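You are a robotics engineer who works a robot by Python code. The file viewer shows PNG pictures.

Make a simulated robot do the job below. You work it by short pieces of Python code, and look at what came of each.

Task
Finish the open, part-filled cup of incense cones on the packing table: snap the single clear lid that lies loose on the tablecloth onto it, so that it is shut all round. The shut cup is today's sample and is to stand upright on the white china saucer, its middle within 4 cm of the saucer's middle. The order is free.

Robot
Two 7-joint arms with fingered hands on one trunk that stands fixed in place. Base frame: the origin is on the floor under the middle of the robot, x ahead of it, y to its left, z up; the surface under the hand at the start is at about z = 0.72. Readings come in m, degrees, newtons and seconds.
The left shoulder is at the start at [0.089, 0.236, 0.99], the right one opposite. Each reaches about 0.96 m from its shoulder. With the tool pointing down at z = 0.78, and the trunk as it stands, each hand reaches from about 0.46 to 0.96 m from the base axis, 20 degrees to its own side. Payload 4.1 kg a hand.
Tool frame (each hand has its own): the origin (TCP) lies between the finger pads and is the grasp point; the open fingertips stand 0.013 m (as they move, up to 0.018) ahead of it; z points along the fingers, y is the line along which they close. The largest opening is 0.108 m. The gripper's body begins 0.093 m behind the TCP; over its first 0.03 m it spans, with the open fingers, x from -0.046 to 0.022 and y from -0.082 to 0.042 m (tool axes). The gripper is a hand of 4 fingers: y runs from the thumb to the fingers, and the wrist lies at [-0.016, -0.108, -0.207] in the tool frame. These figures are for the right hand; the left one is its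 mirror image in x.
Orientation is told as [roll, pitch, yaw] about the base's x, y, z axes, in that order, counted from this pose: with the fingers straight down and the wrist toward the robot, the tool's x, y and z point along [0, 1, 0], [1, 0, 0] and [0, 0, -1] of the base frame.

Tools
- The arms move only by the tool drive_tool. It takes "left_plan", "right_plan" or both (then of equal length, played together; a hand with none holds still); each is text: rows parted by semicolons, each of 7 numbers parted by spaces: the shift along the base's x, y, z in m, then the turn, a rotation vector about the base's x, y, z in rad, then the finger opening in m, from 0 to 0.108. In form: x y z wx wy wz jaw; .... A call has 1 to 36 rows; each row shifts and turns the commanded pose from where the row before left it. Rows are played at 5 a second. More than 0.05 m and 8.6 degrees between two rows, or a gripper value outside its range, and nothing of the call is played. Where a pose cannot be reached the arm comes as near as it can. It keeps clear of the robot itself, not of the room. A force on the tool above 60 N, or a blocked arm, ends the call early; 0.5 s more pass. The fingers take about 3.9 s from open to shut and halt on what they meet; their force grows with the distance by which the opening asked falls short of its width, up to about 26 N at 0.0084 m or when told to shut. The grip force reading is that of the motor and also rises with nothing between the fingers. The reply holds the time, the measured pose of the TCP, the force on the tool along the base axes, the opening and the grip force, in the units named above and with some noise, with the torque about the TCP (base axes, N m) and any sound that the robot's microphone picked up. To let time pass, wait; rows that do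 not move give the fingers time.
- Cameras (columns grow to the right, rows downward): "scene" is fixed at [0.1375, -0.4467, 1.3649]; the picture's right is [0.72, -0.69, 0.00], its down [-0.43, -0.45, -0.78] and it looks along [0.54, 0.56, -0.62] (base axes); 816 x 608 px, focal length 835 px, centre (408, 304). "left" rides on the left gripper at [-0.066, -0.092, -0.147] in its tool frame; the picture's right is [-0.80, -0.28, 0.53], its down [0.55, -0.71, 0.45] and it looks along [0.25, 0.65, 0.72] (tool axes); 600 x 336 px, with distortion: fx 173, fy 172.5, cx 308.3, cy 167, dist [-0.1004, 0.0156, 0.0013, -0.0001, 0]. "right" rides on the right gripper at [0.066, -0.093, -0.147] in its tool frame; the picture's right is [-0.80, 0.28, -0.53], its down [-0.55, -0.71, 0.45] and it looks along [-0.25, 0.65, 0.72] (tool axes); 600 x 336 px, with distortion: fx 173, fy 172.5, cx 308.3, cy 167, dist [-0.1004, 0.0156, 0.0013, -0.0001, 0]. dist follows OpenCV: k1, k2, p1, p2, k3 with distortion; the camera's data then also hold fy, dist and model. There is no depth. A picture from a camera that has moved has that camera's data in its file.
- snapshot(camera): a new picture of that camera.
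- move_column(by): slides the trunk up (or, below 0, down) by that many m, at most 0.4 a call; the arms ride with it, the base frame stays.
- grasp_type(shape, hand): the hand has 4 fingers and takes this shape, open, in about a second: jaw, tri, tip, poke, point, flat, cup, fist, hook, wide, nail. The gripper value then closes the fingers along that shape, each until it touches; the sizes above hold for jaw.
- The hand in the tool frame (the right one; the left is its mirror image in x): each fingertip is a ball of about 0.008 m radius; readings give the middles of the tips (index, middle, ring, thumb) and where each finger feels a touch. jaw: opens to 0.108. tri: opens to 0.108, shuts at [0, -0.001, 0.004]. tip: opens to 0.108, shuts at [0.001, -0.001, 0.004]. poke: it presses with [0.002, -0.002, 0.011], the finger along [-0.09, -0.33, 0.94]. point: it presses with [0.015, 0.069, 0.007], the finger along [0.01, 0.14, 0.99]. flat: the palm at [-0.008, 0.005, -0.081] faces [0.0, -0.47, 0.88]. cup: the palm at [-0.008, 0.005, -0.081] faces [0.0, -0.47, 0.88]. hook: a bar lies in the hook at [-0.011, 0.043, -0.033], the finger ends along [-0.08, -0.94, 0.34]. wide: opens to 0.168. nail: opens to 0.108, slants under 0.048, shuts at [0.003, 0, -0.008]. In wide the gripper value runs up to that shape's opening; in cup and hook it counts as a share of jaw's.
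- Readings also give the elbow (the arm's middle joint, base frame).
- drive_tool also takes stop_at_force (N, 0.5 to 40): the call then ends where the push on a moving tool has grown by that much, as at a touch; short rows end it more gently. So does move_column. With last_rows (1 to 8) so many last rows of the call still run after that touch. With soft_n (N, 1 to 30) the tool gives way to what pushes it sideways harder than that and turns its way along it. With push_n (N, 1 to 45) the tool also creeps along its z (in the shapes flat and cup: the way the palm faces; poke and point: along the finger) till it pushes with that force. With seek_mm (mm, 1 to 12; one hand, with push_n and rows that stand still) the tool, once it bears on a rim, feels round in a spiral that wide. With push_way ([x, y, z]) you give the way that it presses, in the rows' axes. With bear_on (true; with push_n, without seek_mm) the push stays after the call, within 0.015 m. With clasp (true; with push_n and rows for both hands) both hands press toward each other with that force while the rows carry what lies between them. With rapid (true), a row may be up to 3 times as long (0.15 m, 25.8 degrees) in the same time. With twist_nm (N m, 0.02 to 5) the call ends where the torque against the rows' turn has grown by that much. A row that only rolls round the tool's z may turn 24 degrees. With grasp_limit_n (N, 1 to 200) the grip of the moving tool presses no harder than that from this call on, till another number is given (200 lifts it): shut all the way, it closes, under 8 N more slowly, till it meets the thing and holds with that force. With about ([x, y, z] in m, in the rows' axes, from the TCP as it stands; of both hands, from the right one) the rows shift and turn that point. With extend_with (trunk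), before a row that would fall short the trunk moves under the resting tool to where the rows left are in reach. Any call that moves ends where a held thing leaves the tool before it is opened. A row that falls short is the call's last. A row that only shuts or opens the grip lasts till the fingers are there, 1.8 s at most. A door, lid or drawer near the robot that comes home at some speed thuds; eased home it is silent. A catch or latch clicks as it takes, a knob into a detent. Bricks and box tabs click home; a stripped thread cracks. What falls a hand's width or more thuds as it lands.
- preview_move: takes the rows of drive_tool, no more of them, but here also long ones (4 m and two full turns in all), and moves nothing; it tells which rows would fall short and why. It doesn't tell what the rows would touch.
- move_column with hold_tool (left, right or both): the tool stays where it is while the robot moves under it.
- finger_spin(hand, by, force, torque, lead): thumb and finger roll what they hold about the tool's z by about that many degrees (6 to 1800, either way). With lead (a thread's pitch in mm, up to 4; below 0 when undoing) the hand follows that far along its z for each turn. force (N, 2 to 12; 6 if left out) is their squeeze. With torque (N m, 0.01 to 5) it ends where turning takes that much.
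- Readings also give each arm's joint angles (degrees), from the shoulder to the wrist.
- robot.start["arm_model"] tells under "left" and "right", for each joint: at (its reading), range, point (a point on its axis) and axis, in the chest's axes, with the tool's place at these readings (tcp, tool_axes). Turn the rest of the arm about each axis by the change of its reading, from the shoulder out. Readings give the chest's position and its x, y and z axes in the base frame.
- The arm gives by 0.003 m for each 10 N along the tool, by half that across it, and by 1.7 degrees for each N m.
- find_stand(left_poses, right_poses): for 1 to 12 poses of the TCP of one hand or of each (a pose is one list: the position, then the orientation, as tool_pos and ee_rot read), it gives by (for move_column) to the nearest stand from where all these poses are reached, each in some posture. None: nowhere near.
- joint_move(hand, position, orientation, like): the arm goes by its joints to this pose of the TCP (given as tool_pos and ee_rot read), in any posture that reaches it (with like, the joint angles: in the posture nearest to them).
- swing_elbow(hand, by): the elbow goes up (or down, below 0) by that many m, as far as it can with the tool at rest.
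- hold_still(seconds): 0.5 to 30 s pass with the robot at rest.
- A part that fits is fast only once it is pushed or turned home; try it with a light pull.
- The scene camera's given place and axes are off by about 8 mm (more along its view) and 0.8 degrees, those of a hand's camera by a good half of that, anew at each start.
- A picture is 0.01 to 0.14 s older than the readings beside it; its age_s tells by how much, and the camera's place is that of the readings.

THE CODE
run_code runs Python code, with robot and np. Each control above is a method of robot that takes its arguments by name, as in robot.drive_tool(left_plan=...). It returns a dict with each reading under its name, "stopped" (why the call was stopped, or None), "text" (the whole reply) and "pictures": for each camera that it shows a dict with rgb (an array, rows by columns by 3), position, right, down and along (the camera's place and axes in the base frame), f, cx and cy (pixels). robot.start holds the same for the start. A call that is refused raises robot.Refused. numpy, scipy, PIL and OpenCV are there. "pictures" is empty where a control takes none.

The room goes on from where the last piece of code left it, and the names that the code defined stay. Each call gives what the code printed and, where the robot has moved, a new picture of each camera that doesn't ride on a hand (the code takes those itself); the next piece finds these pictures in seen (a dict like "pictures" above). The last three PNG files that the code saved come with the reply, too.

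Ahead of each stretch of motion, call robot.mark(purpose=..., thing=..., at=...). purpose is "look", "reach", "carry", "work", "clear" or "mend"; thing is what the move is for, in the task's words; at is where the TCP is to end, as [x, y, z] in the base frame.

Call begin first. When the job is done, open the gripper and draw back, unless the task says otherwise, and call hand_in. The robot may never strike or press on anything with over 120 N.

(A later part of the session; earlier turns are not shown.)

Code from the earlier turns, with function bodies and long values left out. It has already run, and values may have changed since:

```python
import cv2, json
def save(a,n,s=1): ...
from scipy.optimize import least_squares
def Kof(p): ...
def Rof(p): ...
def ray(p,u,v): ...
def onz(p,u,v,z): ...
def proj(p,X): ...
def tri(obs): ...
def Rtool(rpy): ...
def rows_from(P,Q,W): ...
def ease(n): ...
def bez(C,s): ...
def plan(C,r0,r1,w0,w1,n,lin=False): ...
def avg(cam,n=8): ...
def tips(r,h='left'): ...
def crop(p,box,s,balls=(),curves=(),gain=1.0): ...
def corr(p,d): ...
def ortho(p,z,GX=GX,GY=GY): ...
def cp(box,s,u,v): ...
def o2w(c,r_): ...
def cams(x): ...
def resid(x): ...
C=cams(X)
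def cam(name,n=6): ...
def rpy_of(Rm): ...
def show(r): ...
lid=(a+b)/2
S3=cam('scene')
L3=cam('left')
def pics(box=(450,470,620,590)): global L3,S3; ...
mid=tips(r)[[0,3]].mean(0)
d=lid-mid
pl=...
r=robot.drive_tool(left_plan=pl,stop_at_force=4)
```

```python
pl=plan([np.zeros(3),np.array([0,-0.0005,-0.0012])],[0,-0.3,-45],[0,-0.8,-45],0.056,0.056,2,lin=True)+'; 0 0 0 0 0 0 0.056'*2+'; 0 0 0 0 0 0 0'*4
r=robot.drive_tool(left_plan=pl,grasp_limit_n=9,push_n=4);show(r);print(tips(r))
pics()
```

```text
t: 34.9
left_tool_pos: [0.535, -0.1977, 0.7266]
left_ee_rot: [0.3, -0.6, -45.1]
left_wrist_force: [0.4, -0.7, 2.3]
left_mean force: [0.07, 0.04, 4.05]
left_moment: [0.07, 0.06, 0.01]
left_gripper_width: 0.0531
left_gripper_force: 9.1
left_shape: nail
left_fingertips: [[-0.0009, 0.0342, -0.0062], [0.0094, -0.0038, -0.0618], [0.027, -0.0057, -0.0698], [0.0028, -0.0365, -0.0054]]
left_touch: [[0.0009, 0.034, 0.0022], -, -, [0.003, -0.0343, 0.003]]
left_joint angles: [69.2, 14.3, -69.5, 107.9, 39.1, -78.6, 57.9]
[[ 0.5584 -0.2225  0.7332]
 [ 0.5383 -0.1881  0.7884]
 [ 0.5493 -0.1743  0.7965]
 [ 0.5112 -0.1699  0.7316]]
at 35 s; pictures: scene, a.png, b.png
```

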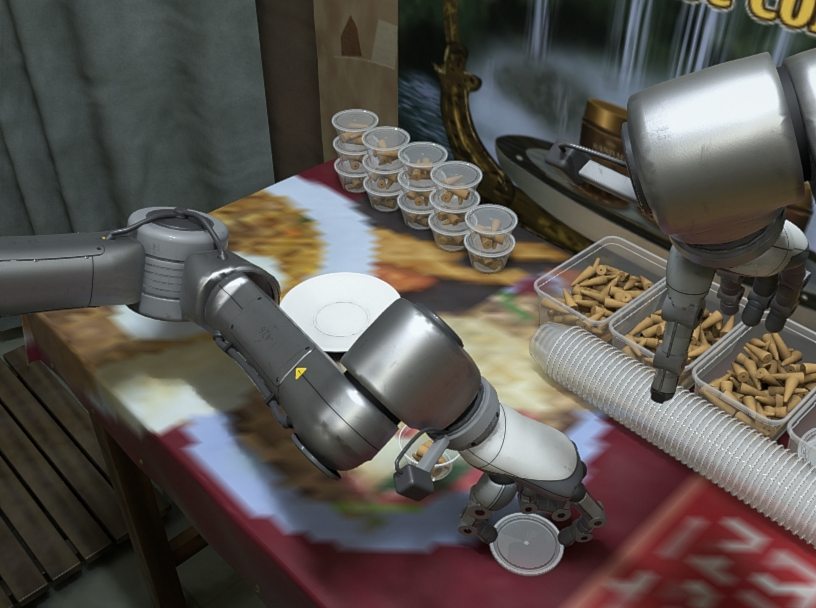

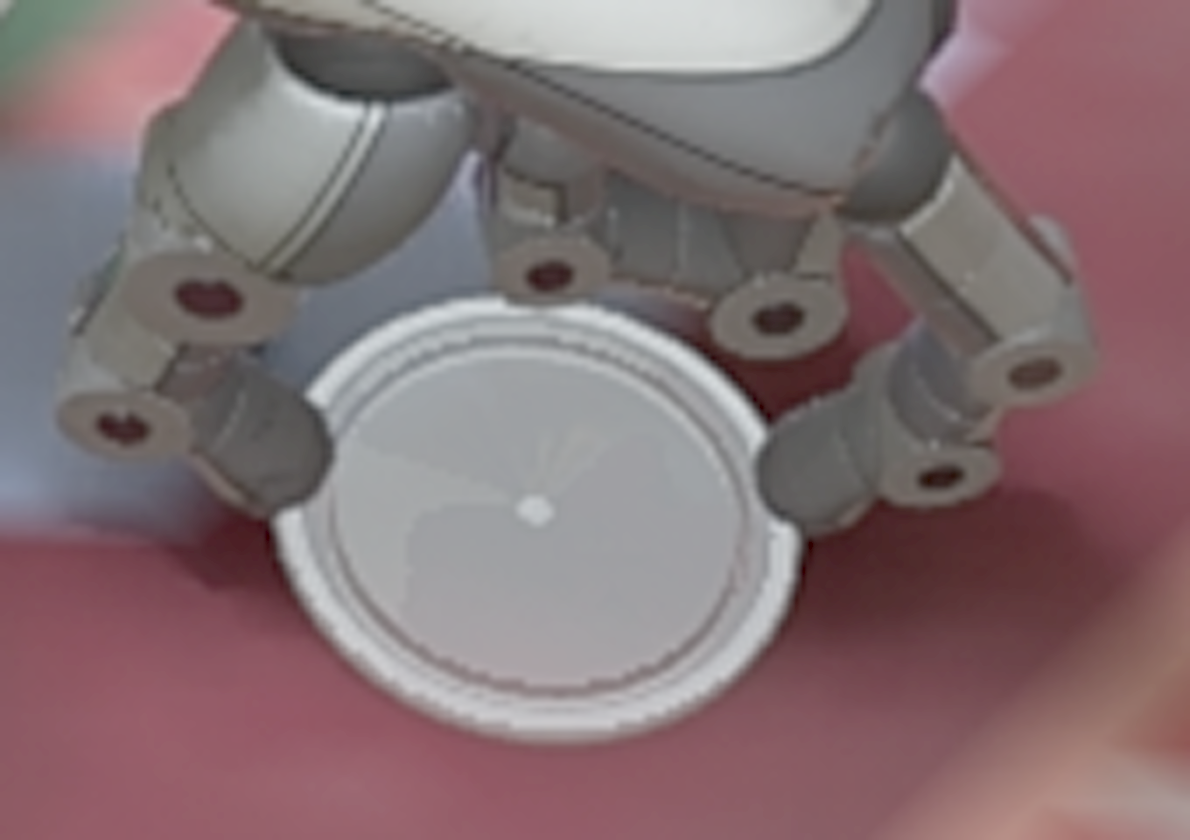

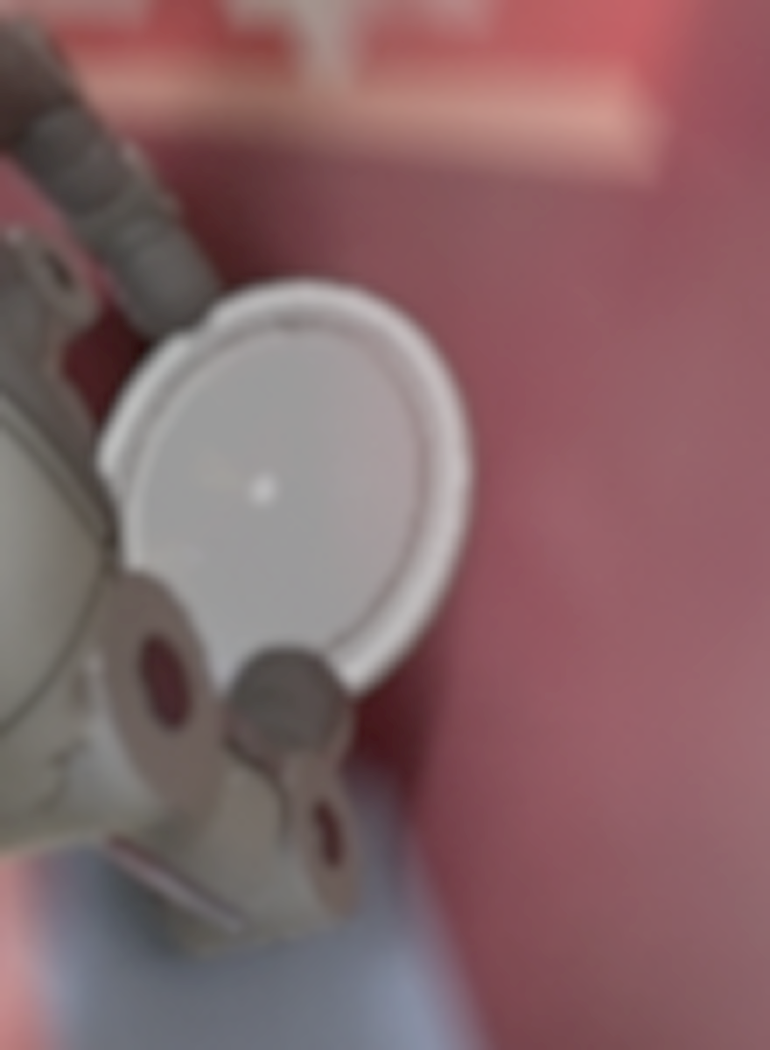

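```python
robot.mark(purpose='carry',thing='the clear lid',at=[0.536,-0.075,0.765])
r=robot.drive_tool(left_plan='; '.join(['0 0 0.002 0 0 0 0']*2+['0 0 0.004 0 0 0 0']*3));show(r);print(tips(r))
pics((450,450,620,590))
```

```text
t: 36.4
left_tool_pos: [0.5331, -0.1977, 0.7407]
left_ee_rot: [0.3, -0.7, -45.1]
left_wrist_force: [0.8, 0.1, 0.1]
left_moment: [0.0, -0.04, 0.0]
left_gripper_width: 0.0534
left_gripper_force: 9.2
left_shape: nail
left_fingertips: [[0.0, 0.0341, -0.0043], [0.009, -0.0032, -0.0633], [0.0271, -0.0039, -0.0712], [0.0028, -0.0365, -0.0054]]
left_touch: [[0.001, 0.0325, 0.0035], -, -, [0.0036, -0.0327, 0.0034]]
left_joint angles: [70.1, 14.5, -68.3, 108.8, 40.3, -79.8, 58.0]
[[ 0.5571 -0.2218  0.7454]
 [ 0.5364 -0.1888  0.804 ]
 [ 0.5487 -0.1755  0.812 ]
 [ 0.5093 -0.1698  0.7457]]
at 36 s; pictures: scene, a.png, b.png
```

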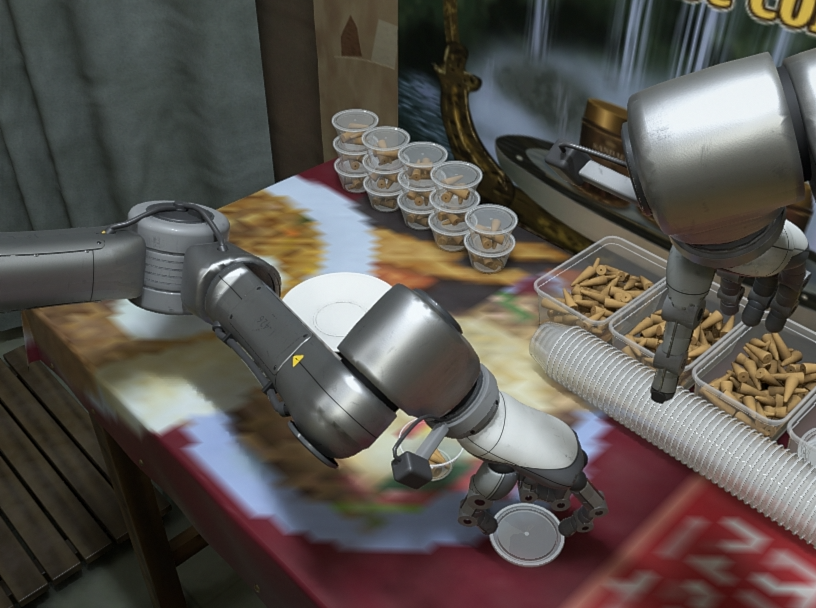

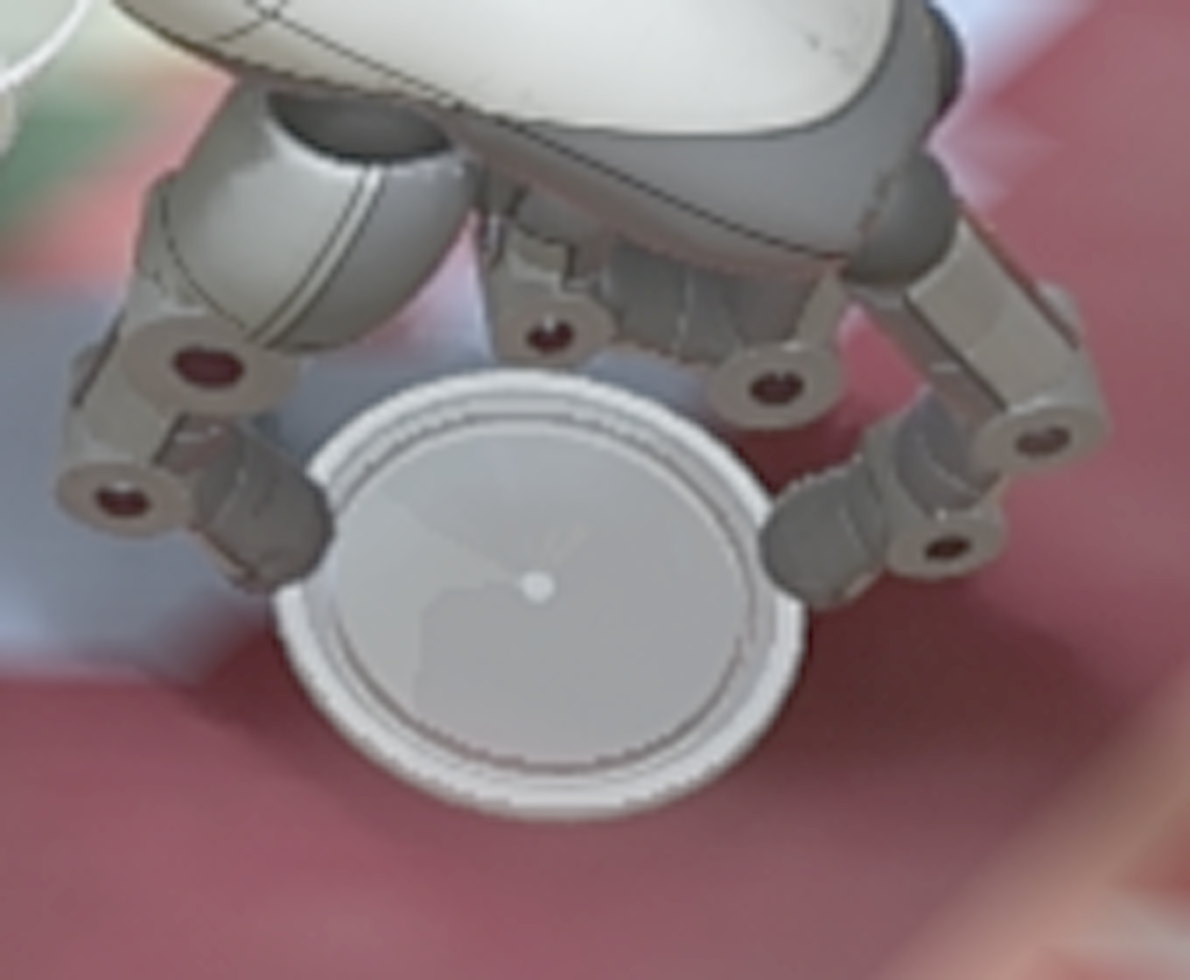

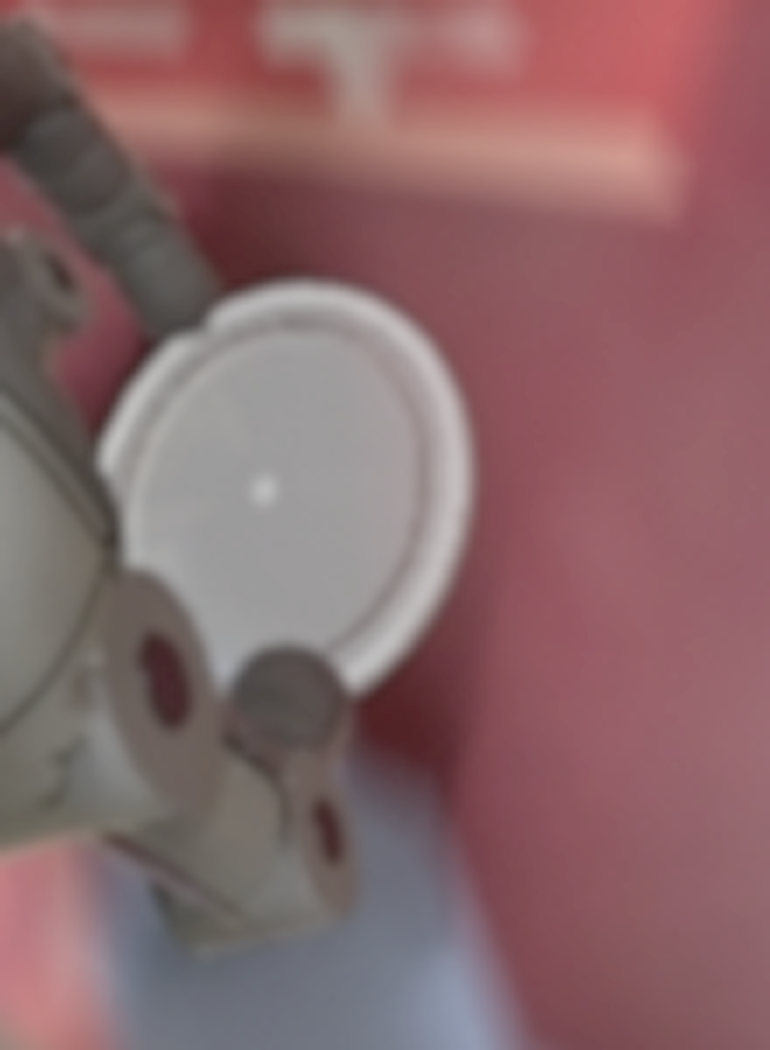

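```python
from scipy.ndimage import map_coordinates,gaussian_filter1d
def circ(c,rad,n=90,tilt=(0,0)):
    t=np.linspace(0,2*np.pi,n+1); x=rad*np.cos(t);y=rad*np.sin(t)
    return np.stack([c[0]+x,c[1]+y,c[2]+tilt[0]*x+tilt[1]*y],1)
def ridge(p,c,rad,w=3,mode='ridge',thr=3,sig=0.8):
    g=p['f32'].min(2); uv=proj(p,circ(c,rad,120))[:-1]; tn=np.roll(uv,-1,0)-np.roll(uv,1,0); n=np.stack([tn[:,1],-tn[:,0]],1); n/=np.linalg.norm(n,axis=1)[:,None]
    n*=np.sign(((uv-uv.mean(0))*n).sum(1))[:,None]
    s=np.arange(-w-4,w+4.01,0.1);out=[]
    for a,b in zip(uv,n):
        q=a+s[:,None]*b
        if q.min()<1 or q[:,0].max()>g.shape[1]-2 or q[:,1].max()>g.shape[0]-2: continue
        pr=map_coordinates(g,[q[:,1],q[:,0]],order=1); pr=gaussian_filter1d(pr,sig*10)
        d=-np.gradient(np.gradient(pr))*100 if mode=='ridge' else -np.gradient(pr)*10
        d=d[40:-40];i=d.argmax()
        if 0<i<len(d)-1 and d[i]>thr: out.append(q[40+i])
    return np.array(out)
def fitc(obs,c,rad,fixz=None,fixr=None):
    rays=[(p['position'],np.array([ray(p,*u) for u in uv])) for p,uv in obs]
    def f(x):
        e=[]
        for o,d in rays:
            P=o+d*((x[2]-o[2])/d[:,2])[:,None]; e+=list((np.linalg.norm(P[:,:2]-x[:2],axis=1)-x[3])*1000)
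        return np.array(e)
    def full(y): return np.array([y[0],y[1],y[2] if fixz is None else fixz,y[3] if fixr is None else fixr])
    s=least_squares(lambda y:f(full(y)),[*c,rad],loss='cauchy',f_scale=0.3,x_scale=0.001); return full(s.x),round(float(np.median(abs(s.fun))),2),len(s.fun)
c0=[0.5372,-0.0726,0.759]
obs=[(p,ridge(p,c0,0.031,w=4)) for p in C]
print('all',fitc(obs,c0,0.031))
for o in obs: print(fitc([o],c0,0.031,fixz=0.758))
# cup bottom ring, scene
ob=(C[0],ridge(C[0],[0.538,-0.072,0.721],0.0205,w=2.5));print('bottom',fitc([ob],c0,0.02,fixz=0.721))
# lid outline on the table
print('lid0',[fitc([(p,ridge(p,[0.5395,-0.1995,0.723],0.033,mode='edge'))],[0.5395,-0.1995,0.723],0.033,fixz=0.7225) for p in (C[0],C[2],C[3])])
a=tri([(S3,*cp((450,450),7,538,586)),(L3,*cp((270,140),7,263,490))]);print(a)
for p in (S3,L3): print(fitc([(p,ridge(p,[0.5335,-0.197,0.7365],0.033,mode='edge'))],[0.5335,-0.197,0.7365],0.033,fixz=0.7365))
```

```text
all (array([ 0.54  , -0.0698,  0.7552,  0.0317]), 0.18, 346)
(array([ 0.5385, -0.0716,  0.758 ,  0.0316]), 0.1, 120)
(array([ 0.5397, -0.0677,  0.758 ,  0.0315]), 0.16, 36)
(array([ 0.5398, -0.0709,  0.758 ,  0.0315]), 0.1, 119)
(array([ 0.5377, -0.0712,  0.758 ,  0.0314]), 0.09, 71)
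bottom (array([ 0.54  , -0.0702,  0.721 ,  0.0205]), 0.14, 104)
lid0 [(array([ 0.5415, -0.1992,  0.7225,  0.0335]), 0.14, 120), (array([ 0.5404, -0.1999,  0.7225,  0.034 ]), 0.08, 119), (array([ 0.5413, -0.1996,  0.7225,  0.0344]), 0.19, 120)]
(array([ 0.5344, -0.1969,  0.7375]), [np.float64(0.00010621675630490165), np.float64(0.0001062167563049989)])
(array([ 0.5353, -0.1959,  0.7365,  0.0339]), 0.23, 110)
(array([ 0.5359, -0.1963,  0.7365,  0.0351]), 0.18, 84)
at 36 s; pictures: none, as the robot has not moved
```

```python
cup=np.array([0.540,-0.070,0.7552])
p=np.array(r['left_tool_pos']);t=np.array([0.538,-0.0715,0.7705])
robot.mark(purpose='carry',thing='the clear lid',at=[0.538,-0.0715,0.760])
r=robot.drive_tool(left_plan=plan([p,[p[0],p[1]+0.005,0.795],[t[0],t[1]-0.02,0.795],t],[0,0,0],[0,0,0],0,0,15)+'; 0 0 0 0 0 0 0');show(r)
pics((350,370,520,500))
```

```text
t: 39.7
left_tool_pos: [0.5409, -0.0699, 0.7713]
left_ee_rot: [0.3, -0.7, -45.1]
left_wrist_force: [-0.2, 0.2, 0.0]
left_moment: [0.02, -0.01, -0.01]
left_gripper_width: 0.0534
left_gripper_force: 9.0
left_shape: nail
left_fingertips: [[0.0, 0.0341, -0.0043], [0.009, -0.0032, -0.0633], [0.0271, -0.0039, -0.0712], [0.0028, -0.0365, -0.0054]]
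left_touch: [[0.0011, 0.0328, 0.0031], -, -, [0.0039, -0.0331, 0.0047]]
left_joint angles: [65.5, 31.8, -61.6, 124.5, 46.6, -81.3, 53.7]
at 40 s; pictures: scene, a.png, b.png
```

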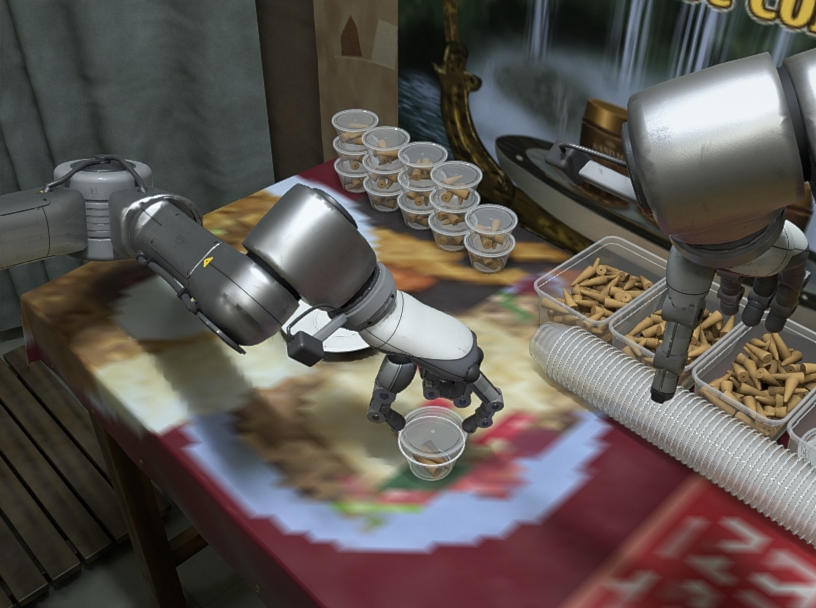

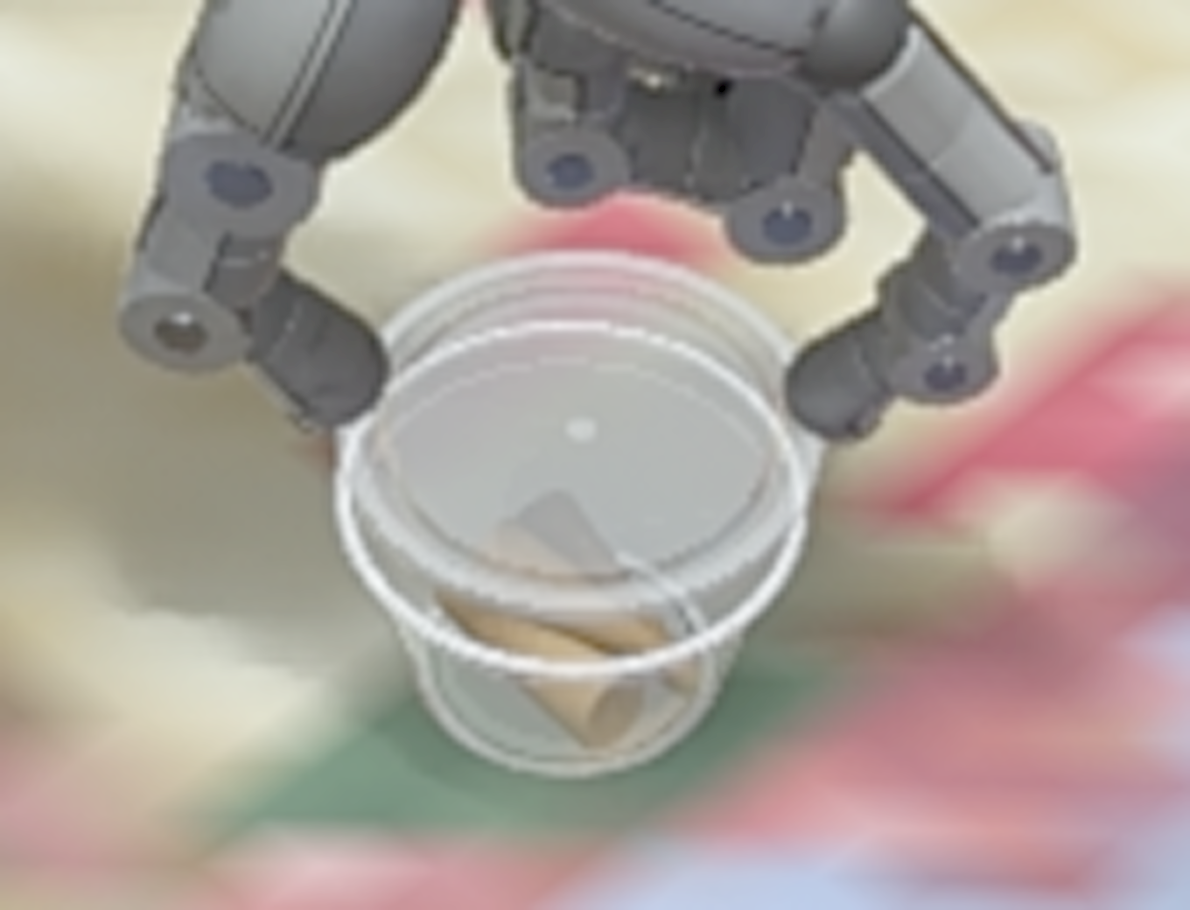

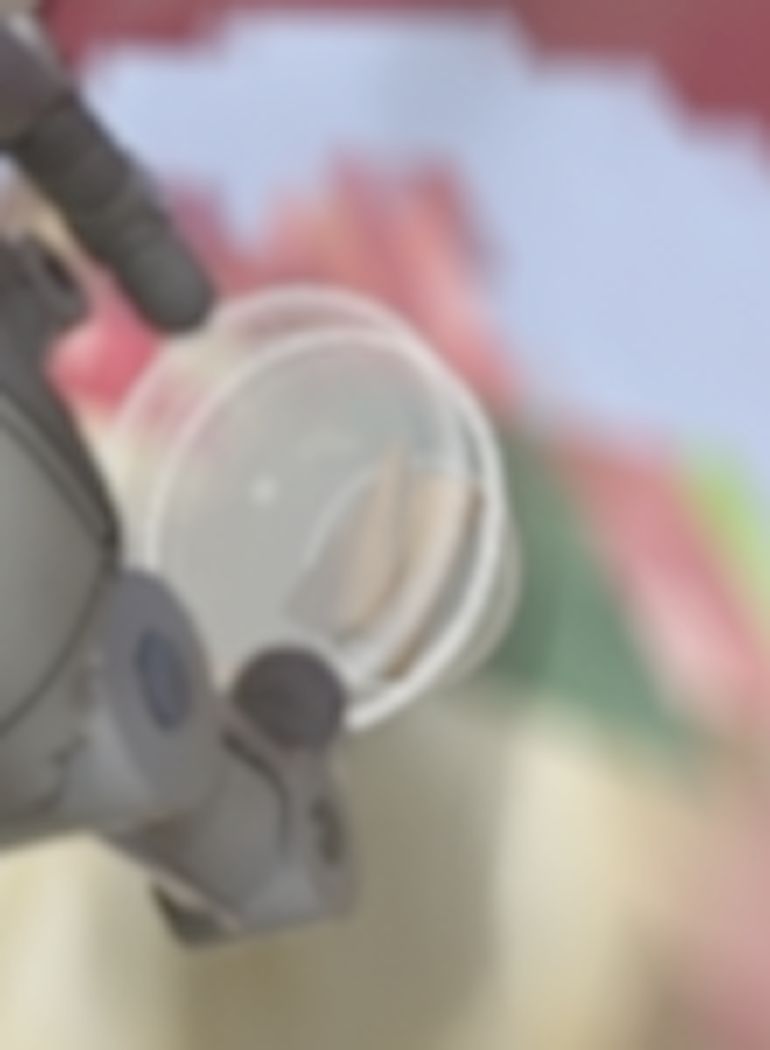

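```python
def dot(p,u,v,w=3):
    g=p['f32'].mean(2); g=cv2.GaussianBlur(g,(0,0),1.0)-cv2.GaussianBlur(g,(0,0),2.5)
    s=np.arange(-w,w+.01,0.05);U,V=np.meshgrid(u+s,v+s);val=map_coordinates(g,[V,U],order=3);i=val.argmax();return U.ravel()[i],V.ravel()[i]
ds=dot(S3,*cp((350,370),7,580,429));dl=dot(L3,*cp((270,140),7,264,490));print(ds,dl)
print('dot',tri([(S3,*ds),(L3,*dl)]))
zl=r['left_tool_pos'][2]-0.003
print(zl,onz(S3,*ds,zl),onz(L3,*dl,zl))
obs=[(p,ridge(p,cup,0.0317,w=2)) for p in (S3,L3)]
print(fitc(obs,cup,0.0317))
for o in obs: print(fitc([o],cup,0.0317,fixz=0.7552))
save(crop(S3,(350,370,520,500),7,curves=[circ(cup,0.0317)]),'a.png')
save(crop(L3,(270,160,360,260),10,curves=[circ(cup,0.0317)]),'b.png')
```

```text
(np.float64(432.5285714285714), np.float64(430.85714285714283)) (np.float64(307.3357142857143), np.float64(209.57142857142856))
dot (array([ 0.5397, -0.0719,  0.7703]), [np.float64(0.00024058318308621041), np.float64(0.00024058318308628653)])
0.7683 [ 0.5407 -0.0708  0.7683] [ 0.5415 -0.0721  0.7683]
(array([ 0.5393, -0.071 ,  0.757 ,  0.0317]), 0.23, 215)
(array([ 0.5403, -0.0699,  0.7552,  0.0318]), 0.08, 120)
(array([ 0.5411, -0.0712,  0.7552,  0.0319]), 0.11, 95)
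at 40 s; pictures: a.png, b.png
```

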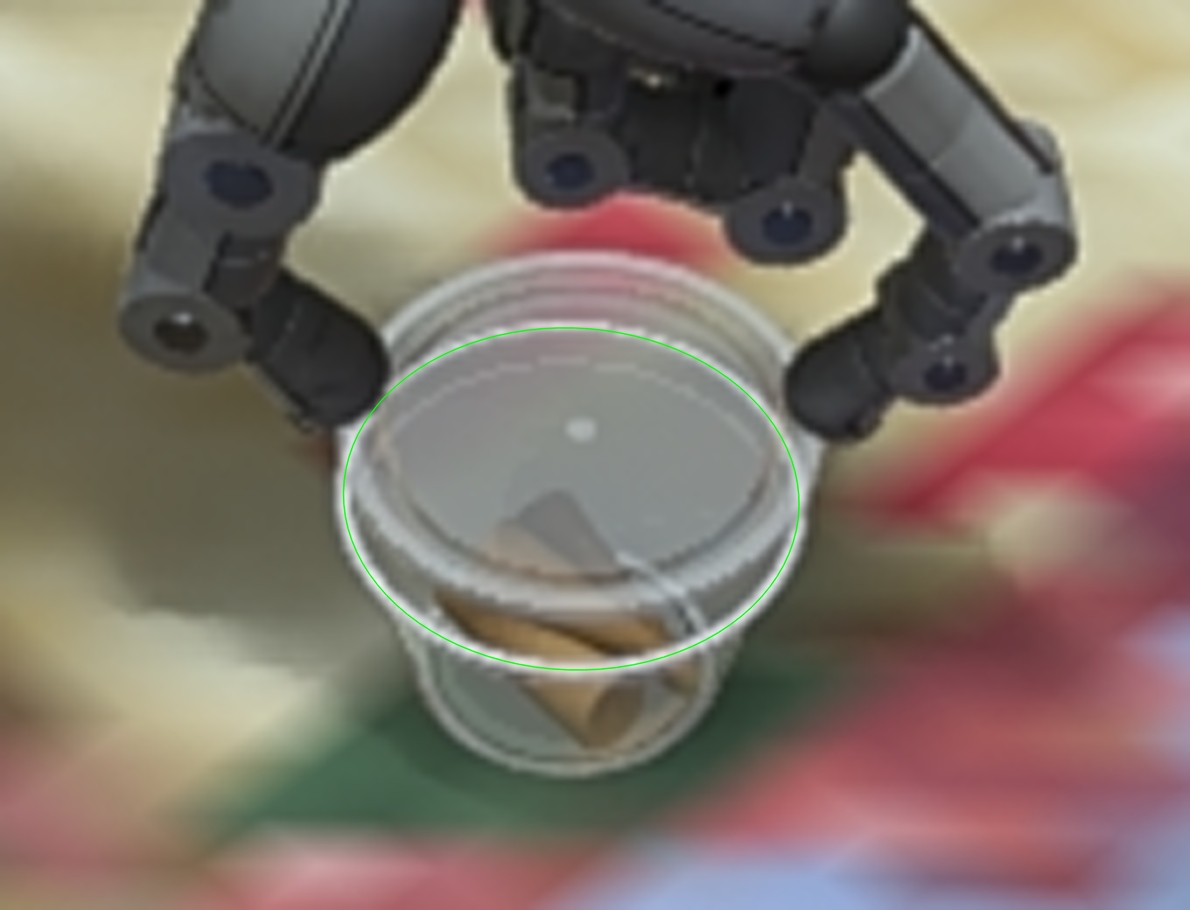

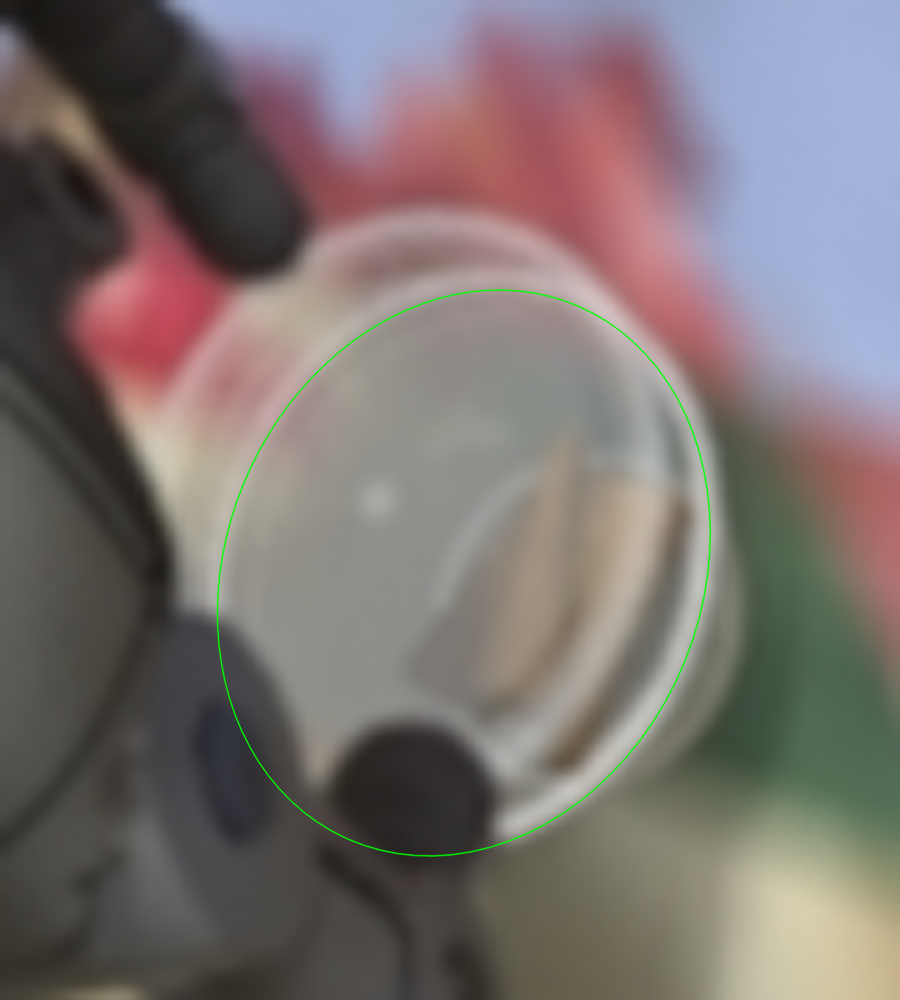

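```python
r=robot.drive_tool(left_plan='-0.0002 0.0005 -0.003 0 0 0 0; -0.0002 0.0004 -0.002 0 0 0 0; 0 0 -0.001 0 0 0 0; 0 0 0 0 0 0 0',stop_at_force=3);show(r)
def offs():
    dl=dot(L3,307.3,209.6);zl=r['left_tool_pos'][2]-0.003
    g=proj(S3,onz(L3,*dl,zl))[0];ds=dot(S3,*g)
    D=tri([(S3,*ds),(L3,*dl)])[0]
    obs=[(p,ridge(p,cup+[0.0005,-0.0005,0],0.0317,w=2)) for p in (S3,L3)]
    Cc=fitc(obs,cup,0.0317)[0];print('dot',ds,dl,D,'cup',Cc,'off',D-Cc[:3])
    for o,dd in zip(obs,(ds,dl)):
        cc=fitc([o],cup,0.0317,fixz=0.7552);print(cc,onz(o[0],*dd,zl)-cc[0][:3])
pics((350,370,520,500));offs()
```

```text
t: 40.7
left_tool_pos: [0.5399, -0.0705, 0.7648]
left_ee_rot: [0.3, -0.7, -45.1]
left_wrist_force: [0.1, -0.4, 0.5]
left_moment: [0.05, 0.0, 0.0]
left_gripper_width: 0.0534
left_gripper_force: 8.7
left_shape: nail
left_fingertips: [[0.0, 0.0341, -0.0043], [0.009, -0.0032, -0.0633], [0.0271, -0.0039, -0.0712], [0.0028, -0.0365, -0.0054]]
left_touch: [[0.0011, 0.0329, 0.0028], -, -, [0.0033, -0.0333, 0.0039]]
left_joint angles: [64.9, 31.7, -62.1, 124.7, 45.7, -81.1, 53.7]
dot (np.float64(430.73950683059877), np.float64(435.90271005302947)) (np.float64(307.25), np.float64(209.54999999999998)) [ 0.539  -0.0701  0.7615] cup [ 0.5402 -0.0697  0.7549  0.0319] off [-0.0013 -0.0004  0.0066]
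(array([ 0.5402, -0.0699,  0.7552,  0.0319]), 0.11, 113) [-0.001  -0.0002  0.0066]
(array([ 0.5393, -0.0696,  0.7552,  0.0316]), 0.26, 69) [-0.001  -0.0005  0.0066]
at 41 s; pictures: scene, a.png, b.png
```

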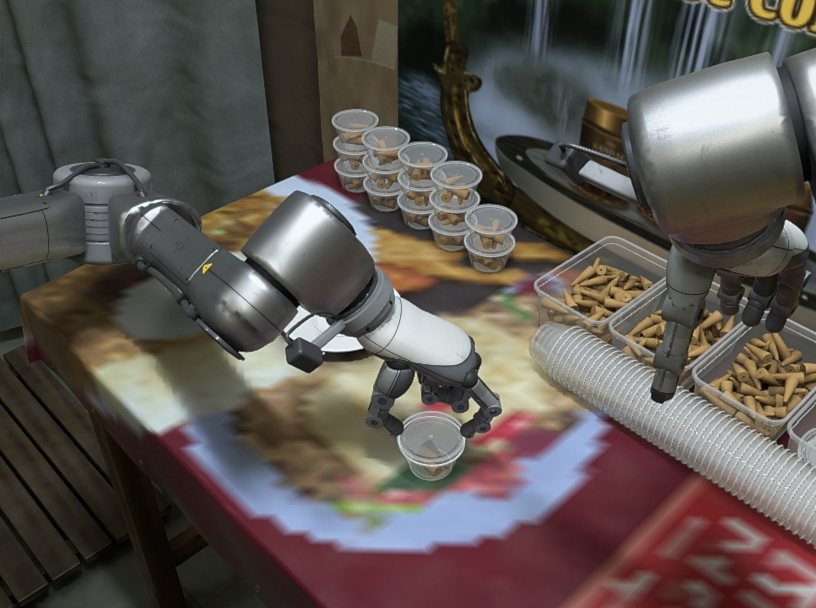

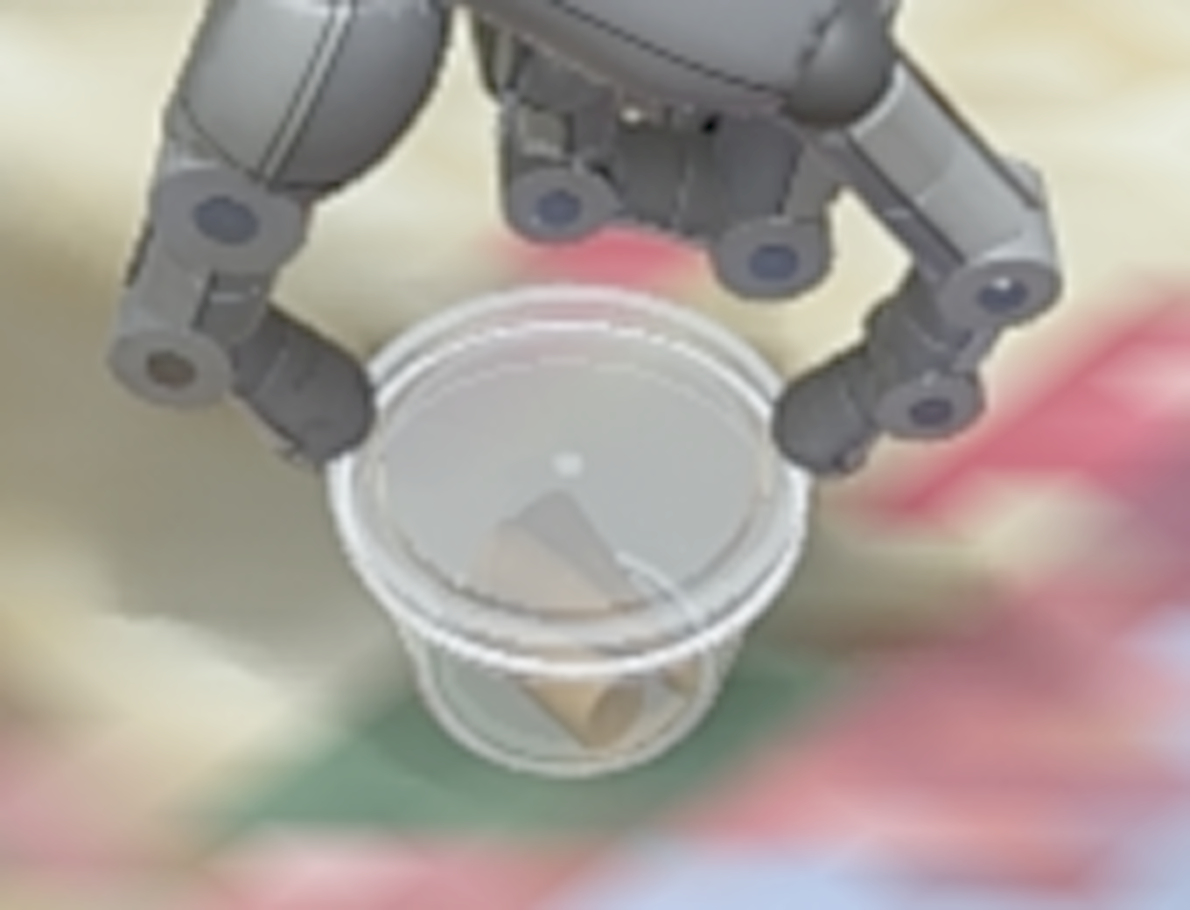

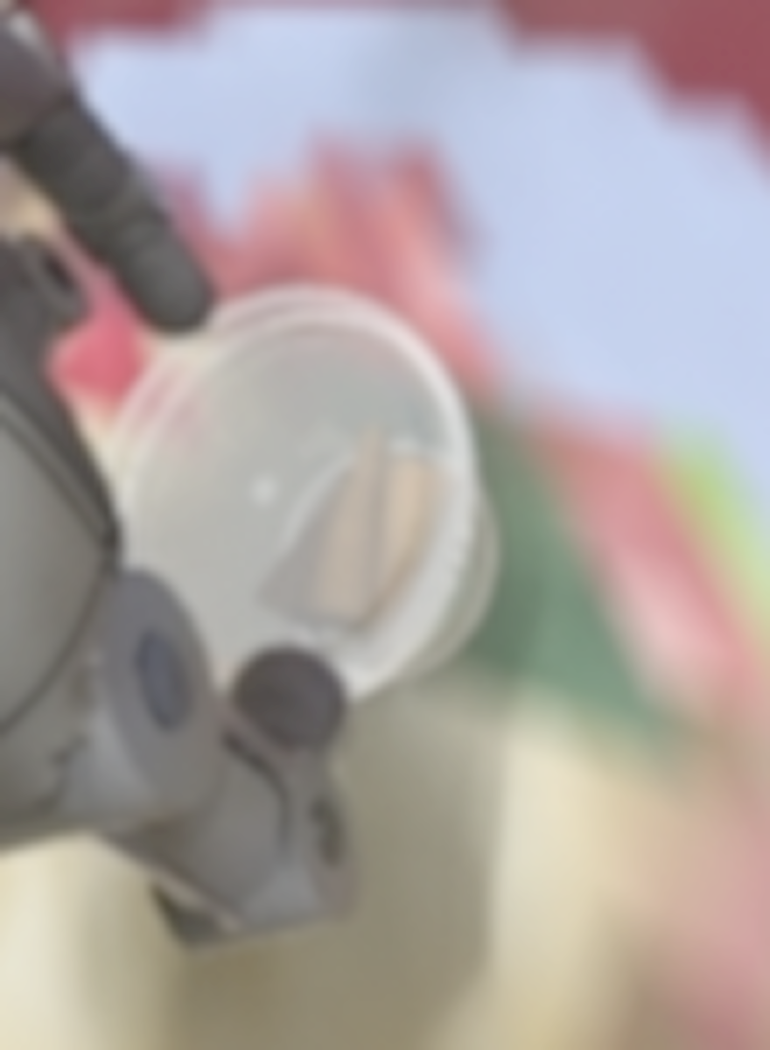

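```python
r=robot.drive_tool(left_plan='0.0009 0.0002 -0.0005 0 0 0 0'+'; 0 0 -0.001 0 0 0 0'*9,stop_at_force=3);show(r)
pics((350,370,520,500));offs()
```

```text
t: 43.0
left_tool_pos: [0.5409, -0.0706, 0.7606]
left_ee_rot: [0.3, -0.7, -45.1]
left_wrist_force: [-0.2, 0.4, 1.0]
left_moment: [-0.02, -0.04, 0.02]
left_gripper_width: 0.0537
left_gripper_force: 8.8
left_shape: nail
left_fingertips: [[0.0, 0.0341, -0.0043], [0.009, -0.0032, -0.0633], [0.0271, -0.0039, -0.0712], [0.0031, -0.0364, -0.0057]]
left_touch: [[0.0014, 0.0333, 0.0034], -, -, [0.0038, -0.0338, 0.0034]]
left_joint angles: [64.4, 31.6, -62.4, 124.3, 45.2, -80.7, 53.5]
stopped in row 9 (left hand): the force on the tool changed by as much as was asked; the commanded pose now lies on the row's line, as far along as the tool got
dot (np.float64(431.529765657732), np.float64(438.8834724692824)) (np.float64(307.25), np.float64(209.49999999999997)) [ 0.539  -0.0714  0.7586] cup [ 0.5395 -0.0718  0.7563  0.0316] off [-0.0005  0.0004  0.0023]
(array([ 0.5399, -0.071 ,  0.7552,  0.0317]), 0.17, 96) [-0.0001  0.0003  0.0024]
(array([ 0.5407, -0.0717,  0.7552,  0.032 ]), 0.2, 85) [-0.0011  0.0001  0.0024]
at 43 s; pictures: scene, a.png, b.png
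```

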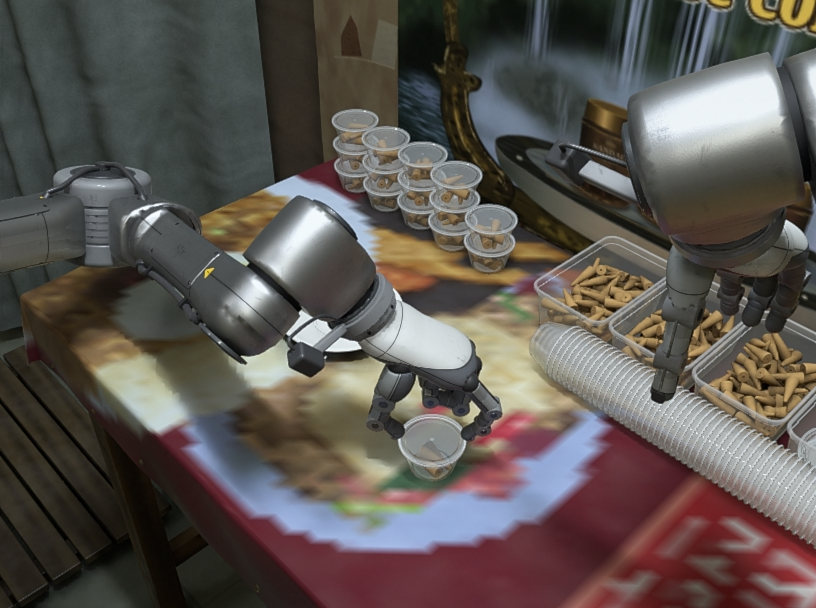

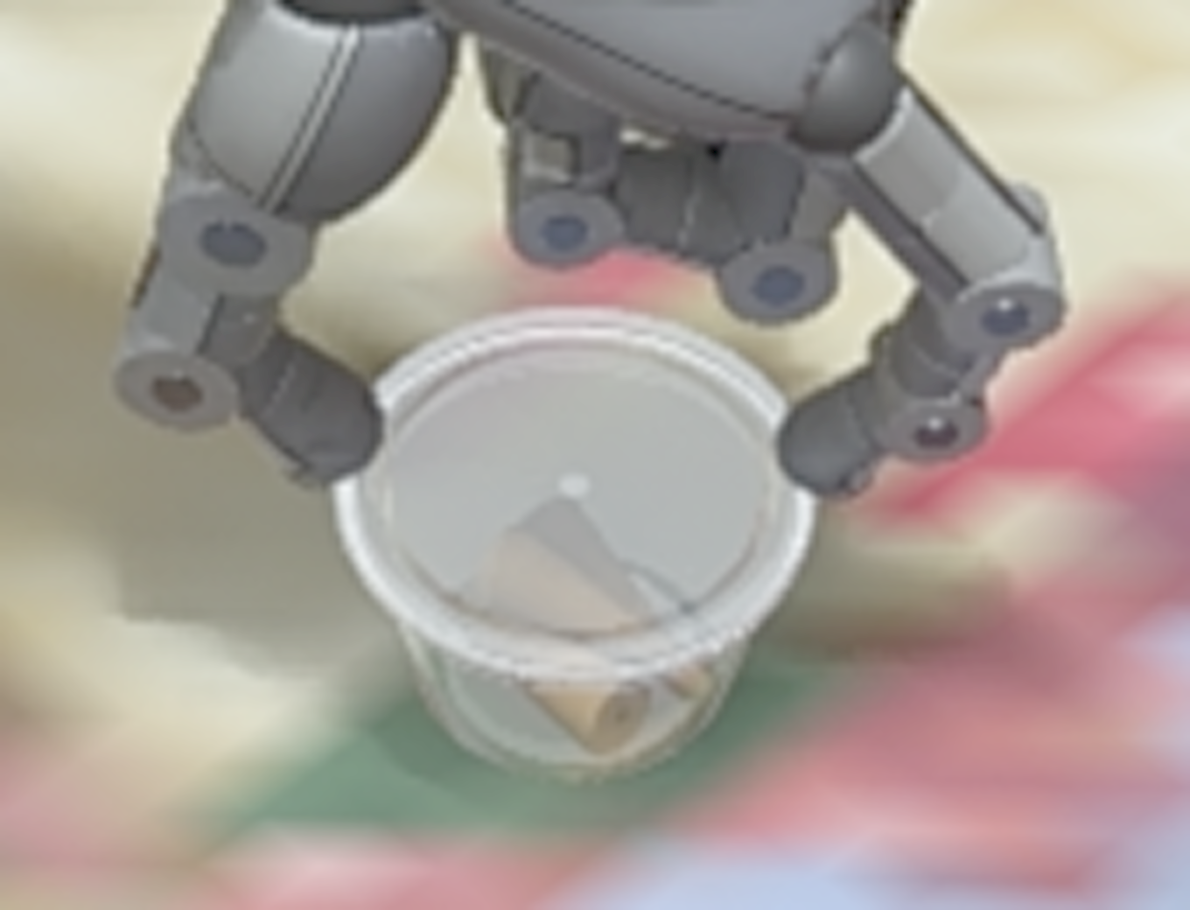

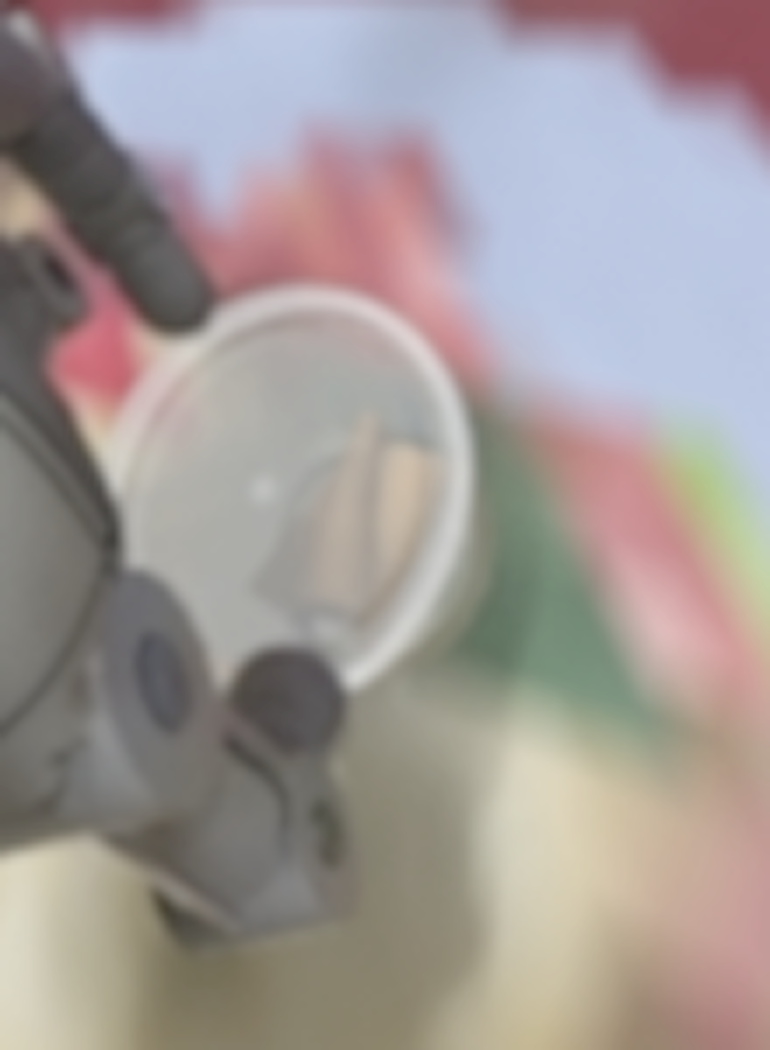

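```python
S_set,L_set=S3,L3
robot.mark(purpose='work',thing='the clear lid on the cup',at=[0.541,-0.0706,0.757])
r=robot.drive_tool(left_plan='; '.join(['0 0 -0.0008 0 0 0 0']*8+['0 0 0 0 0 0 0']*2),stop_at_force=22);show(r)
pics((350,370,520,500));offs()
```

```text
t: 45.2
left_tool_pos: [0.541, -0.0709, 0.7604]
left_ee_rot: [0.3, -0.6, -45.1]
left_wrist_force: [-0.2, 0.2, 10.0]
left_mean force: [-0.48, 0.05, 11.18]
left_moment: [0.14, 0.11, 0.02]
left_gripper_width: 0.0533
left_gripper_force: 8.8
left_shape: nail
left_fingertips: [[0.0, 0.0341, -0.0043], [0.009, -0.0032, -0.0633], [0.0271, -0.0039, -0.0712], [0.0031, -0.0364, -0.0057]]
left_touch: [[0.0005, 0.0333, 0.0034], -, -, [0.0037, -0.0331, 0.0022]]
left_joint angles: [64.3, 31.6, -62.5, 124.1, 45.0, -80.6, 53.3]
heard: snap
dot (np.float64(431.46752532821375), np.float64(439.05332589433254)) (np.float64(306.65), np.float64(208.95)) [ 0.5388 -0.071   0.7573] cup [ 0.54   -0.0704  0.7558  0.032 ] off [-0.0012 -0.0006  0.0014]
(array([ 0.5405, -0.07  ,  0.7552,  0.032 ]), 0.15, 105) [-0.0008 -0.0007  0.0022]
(array([ 0.5387, -0.0711,  0.7552,  0.0318]), 0.11, 74) [-0.001   0.0001  0.0022]
at 45 s; pictures: scene, a.png, b.png
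```

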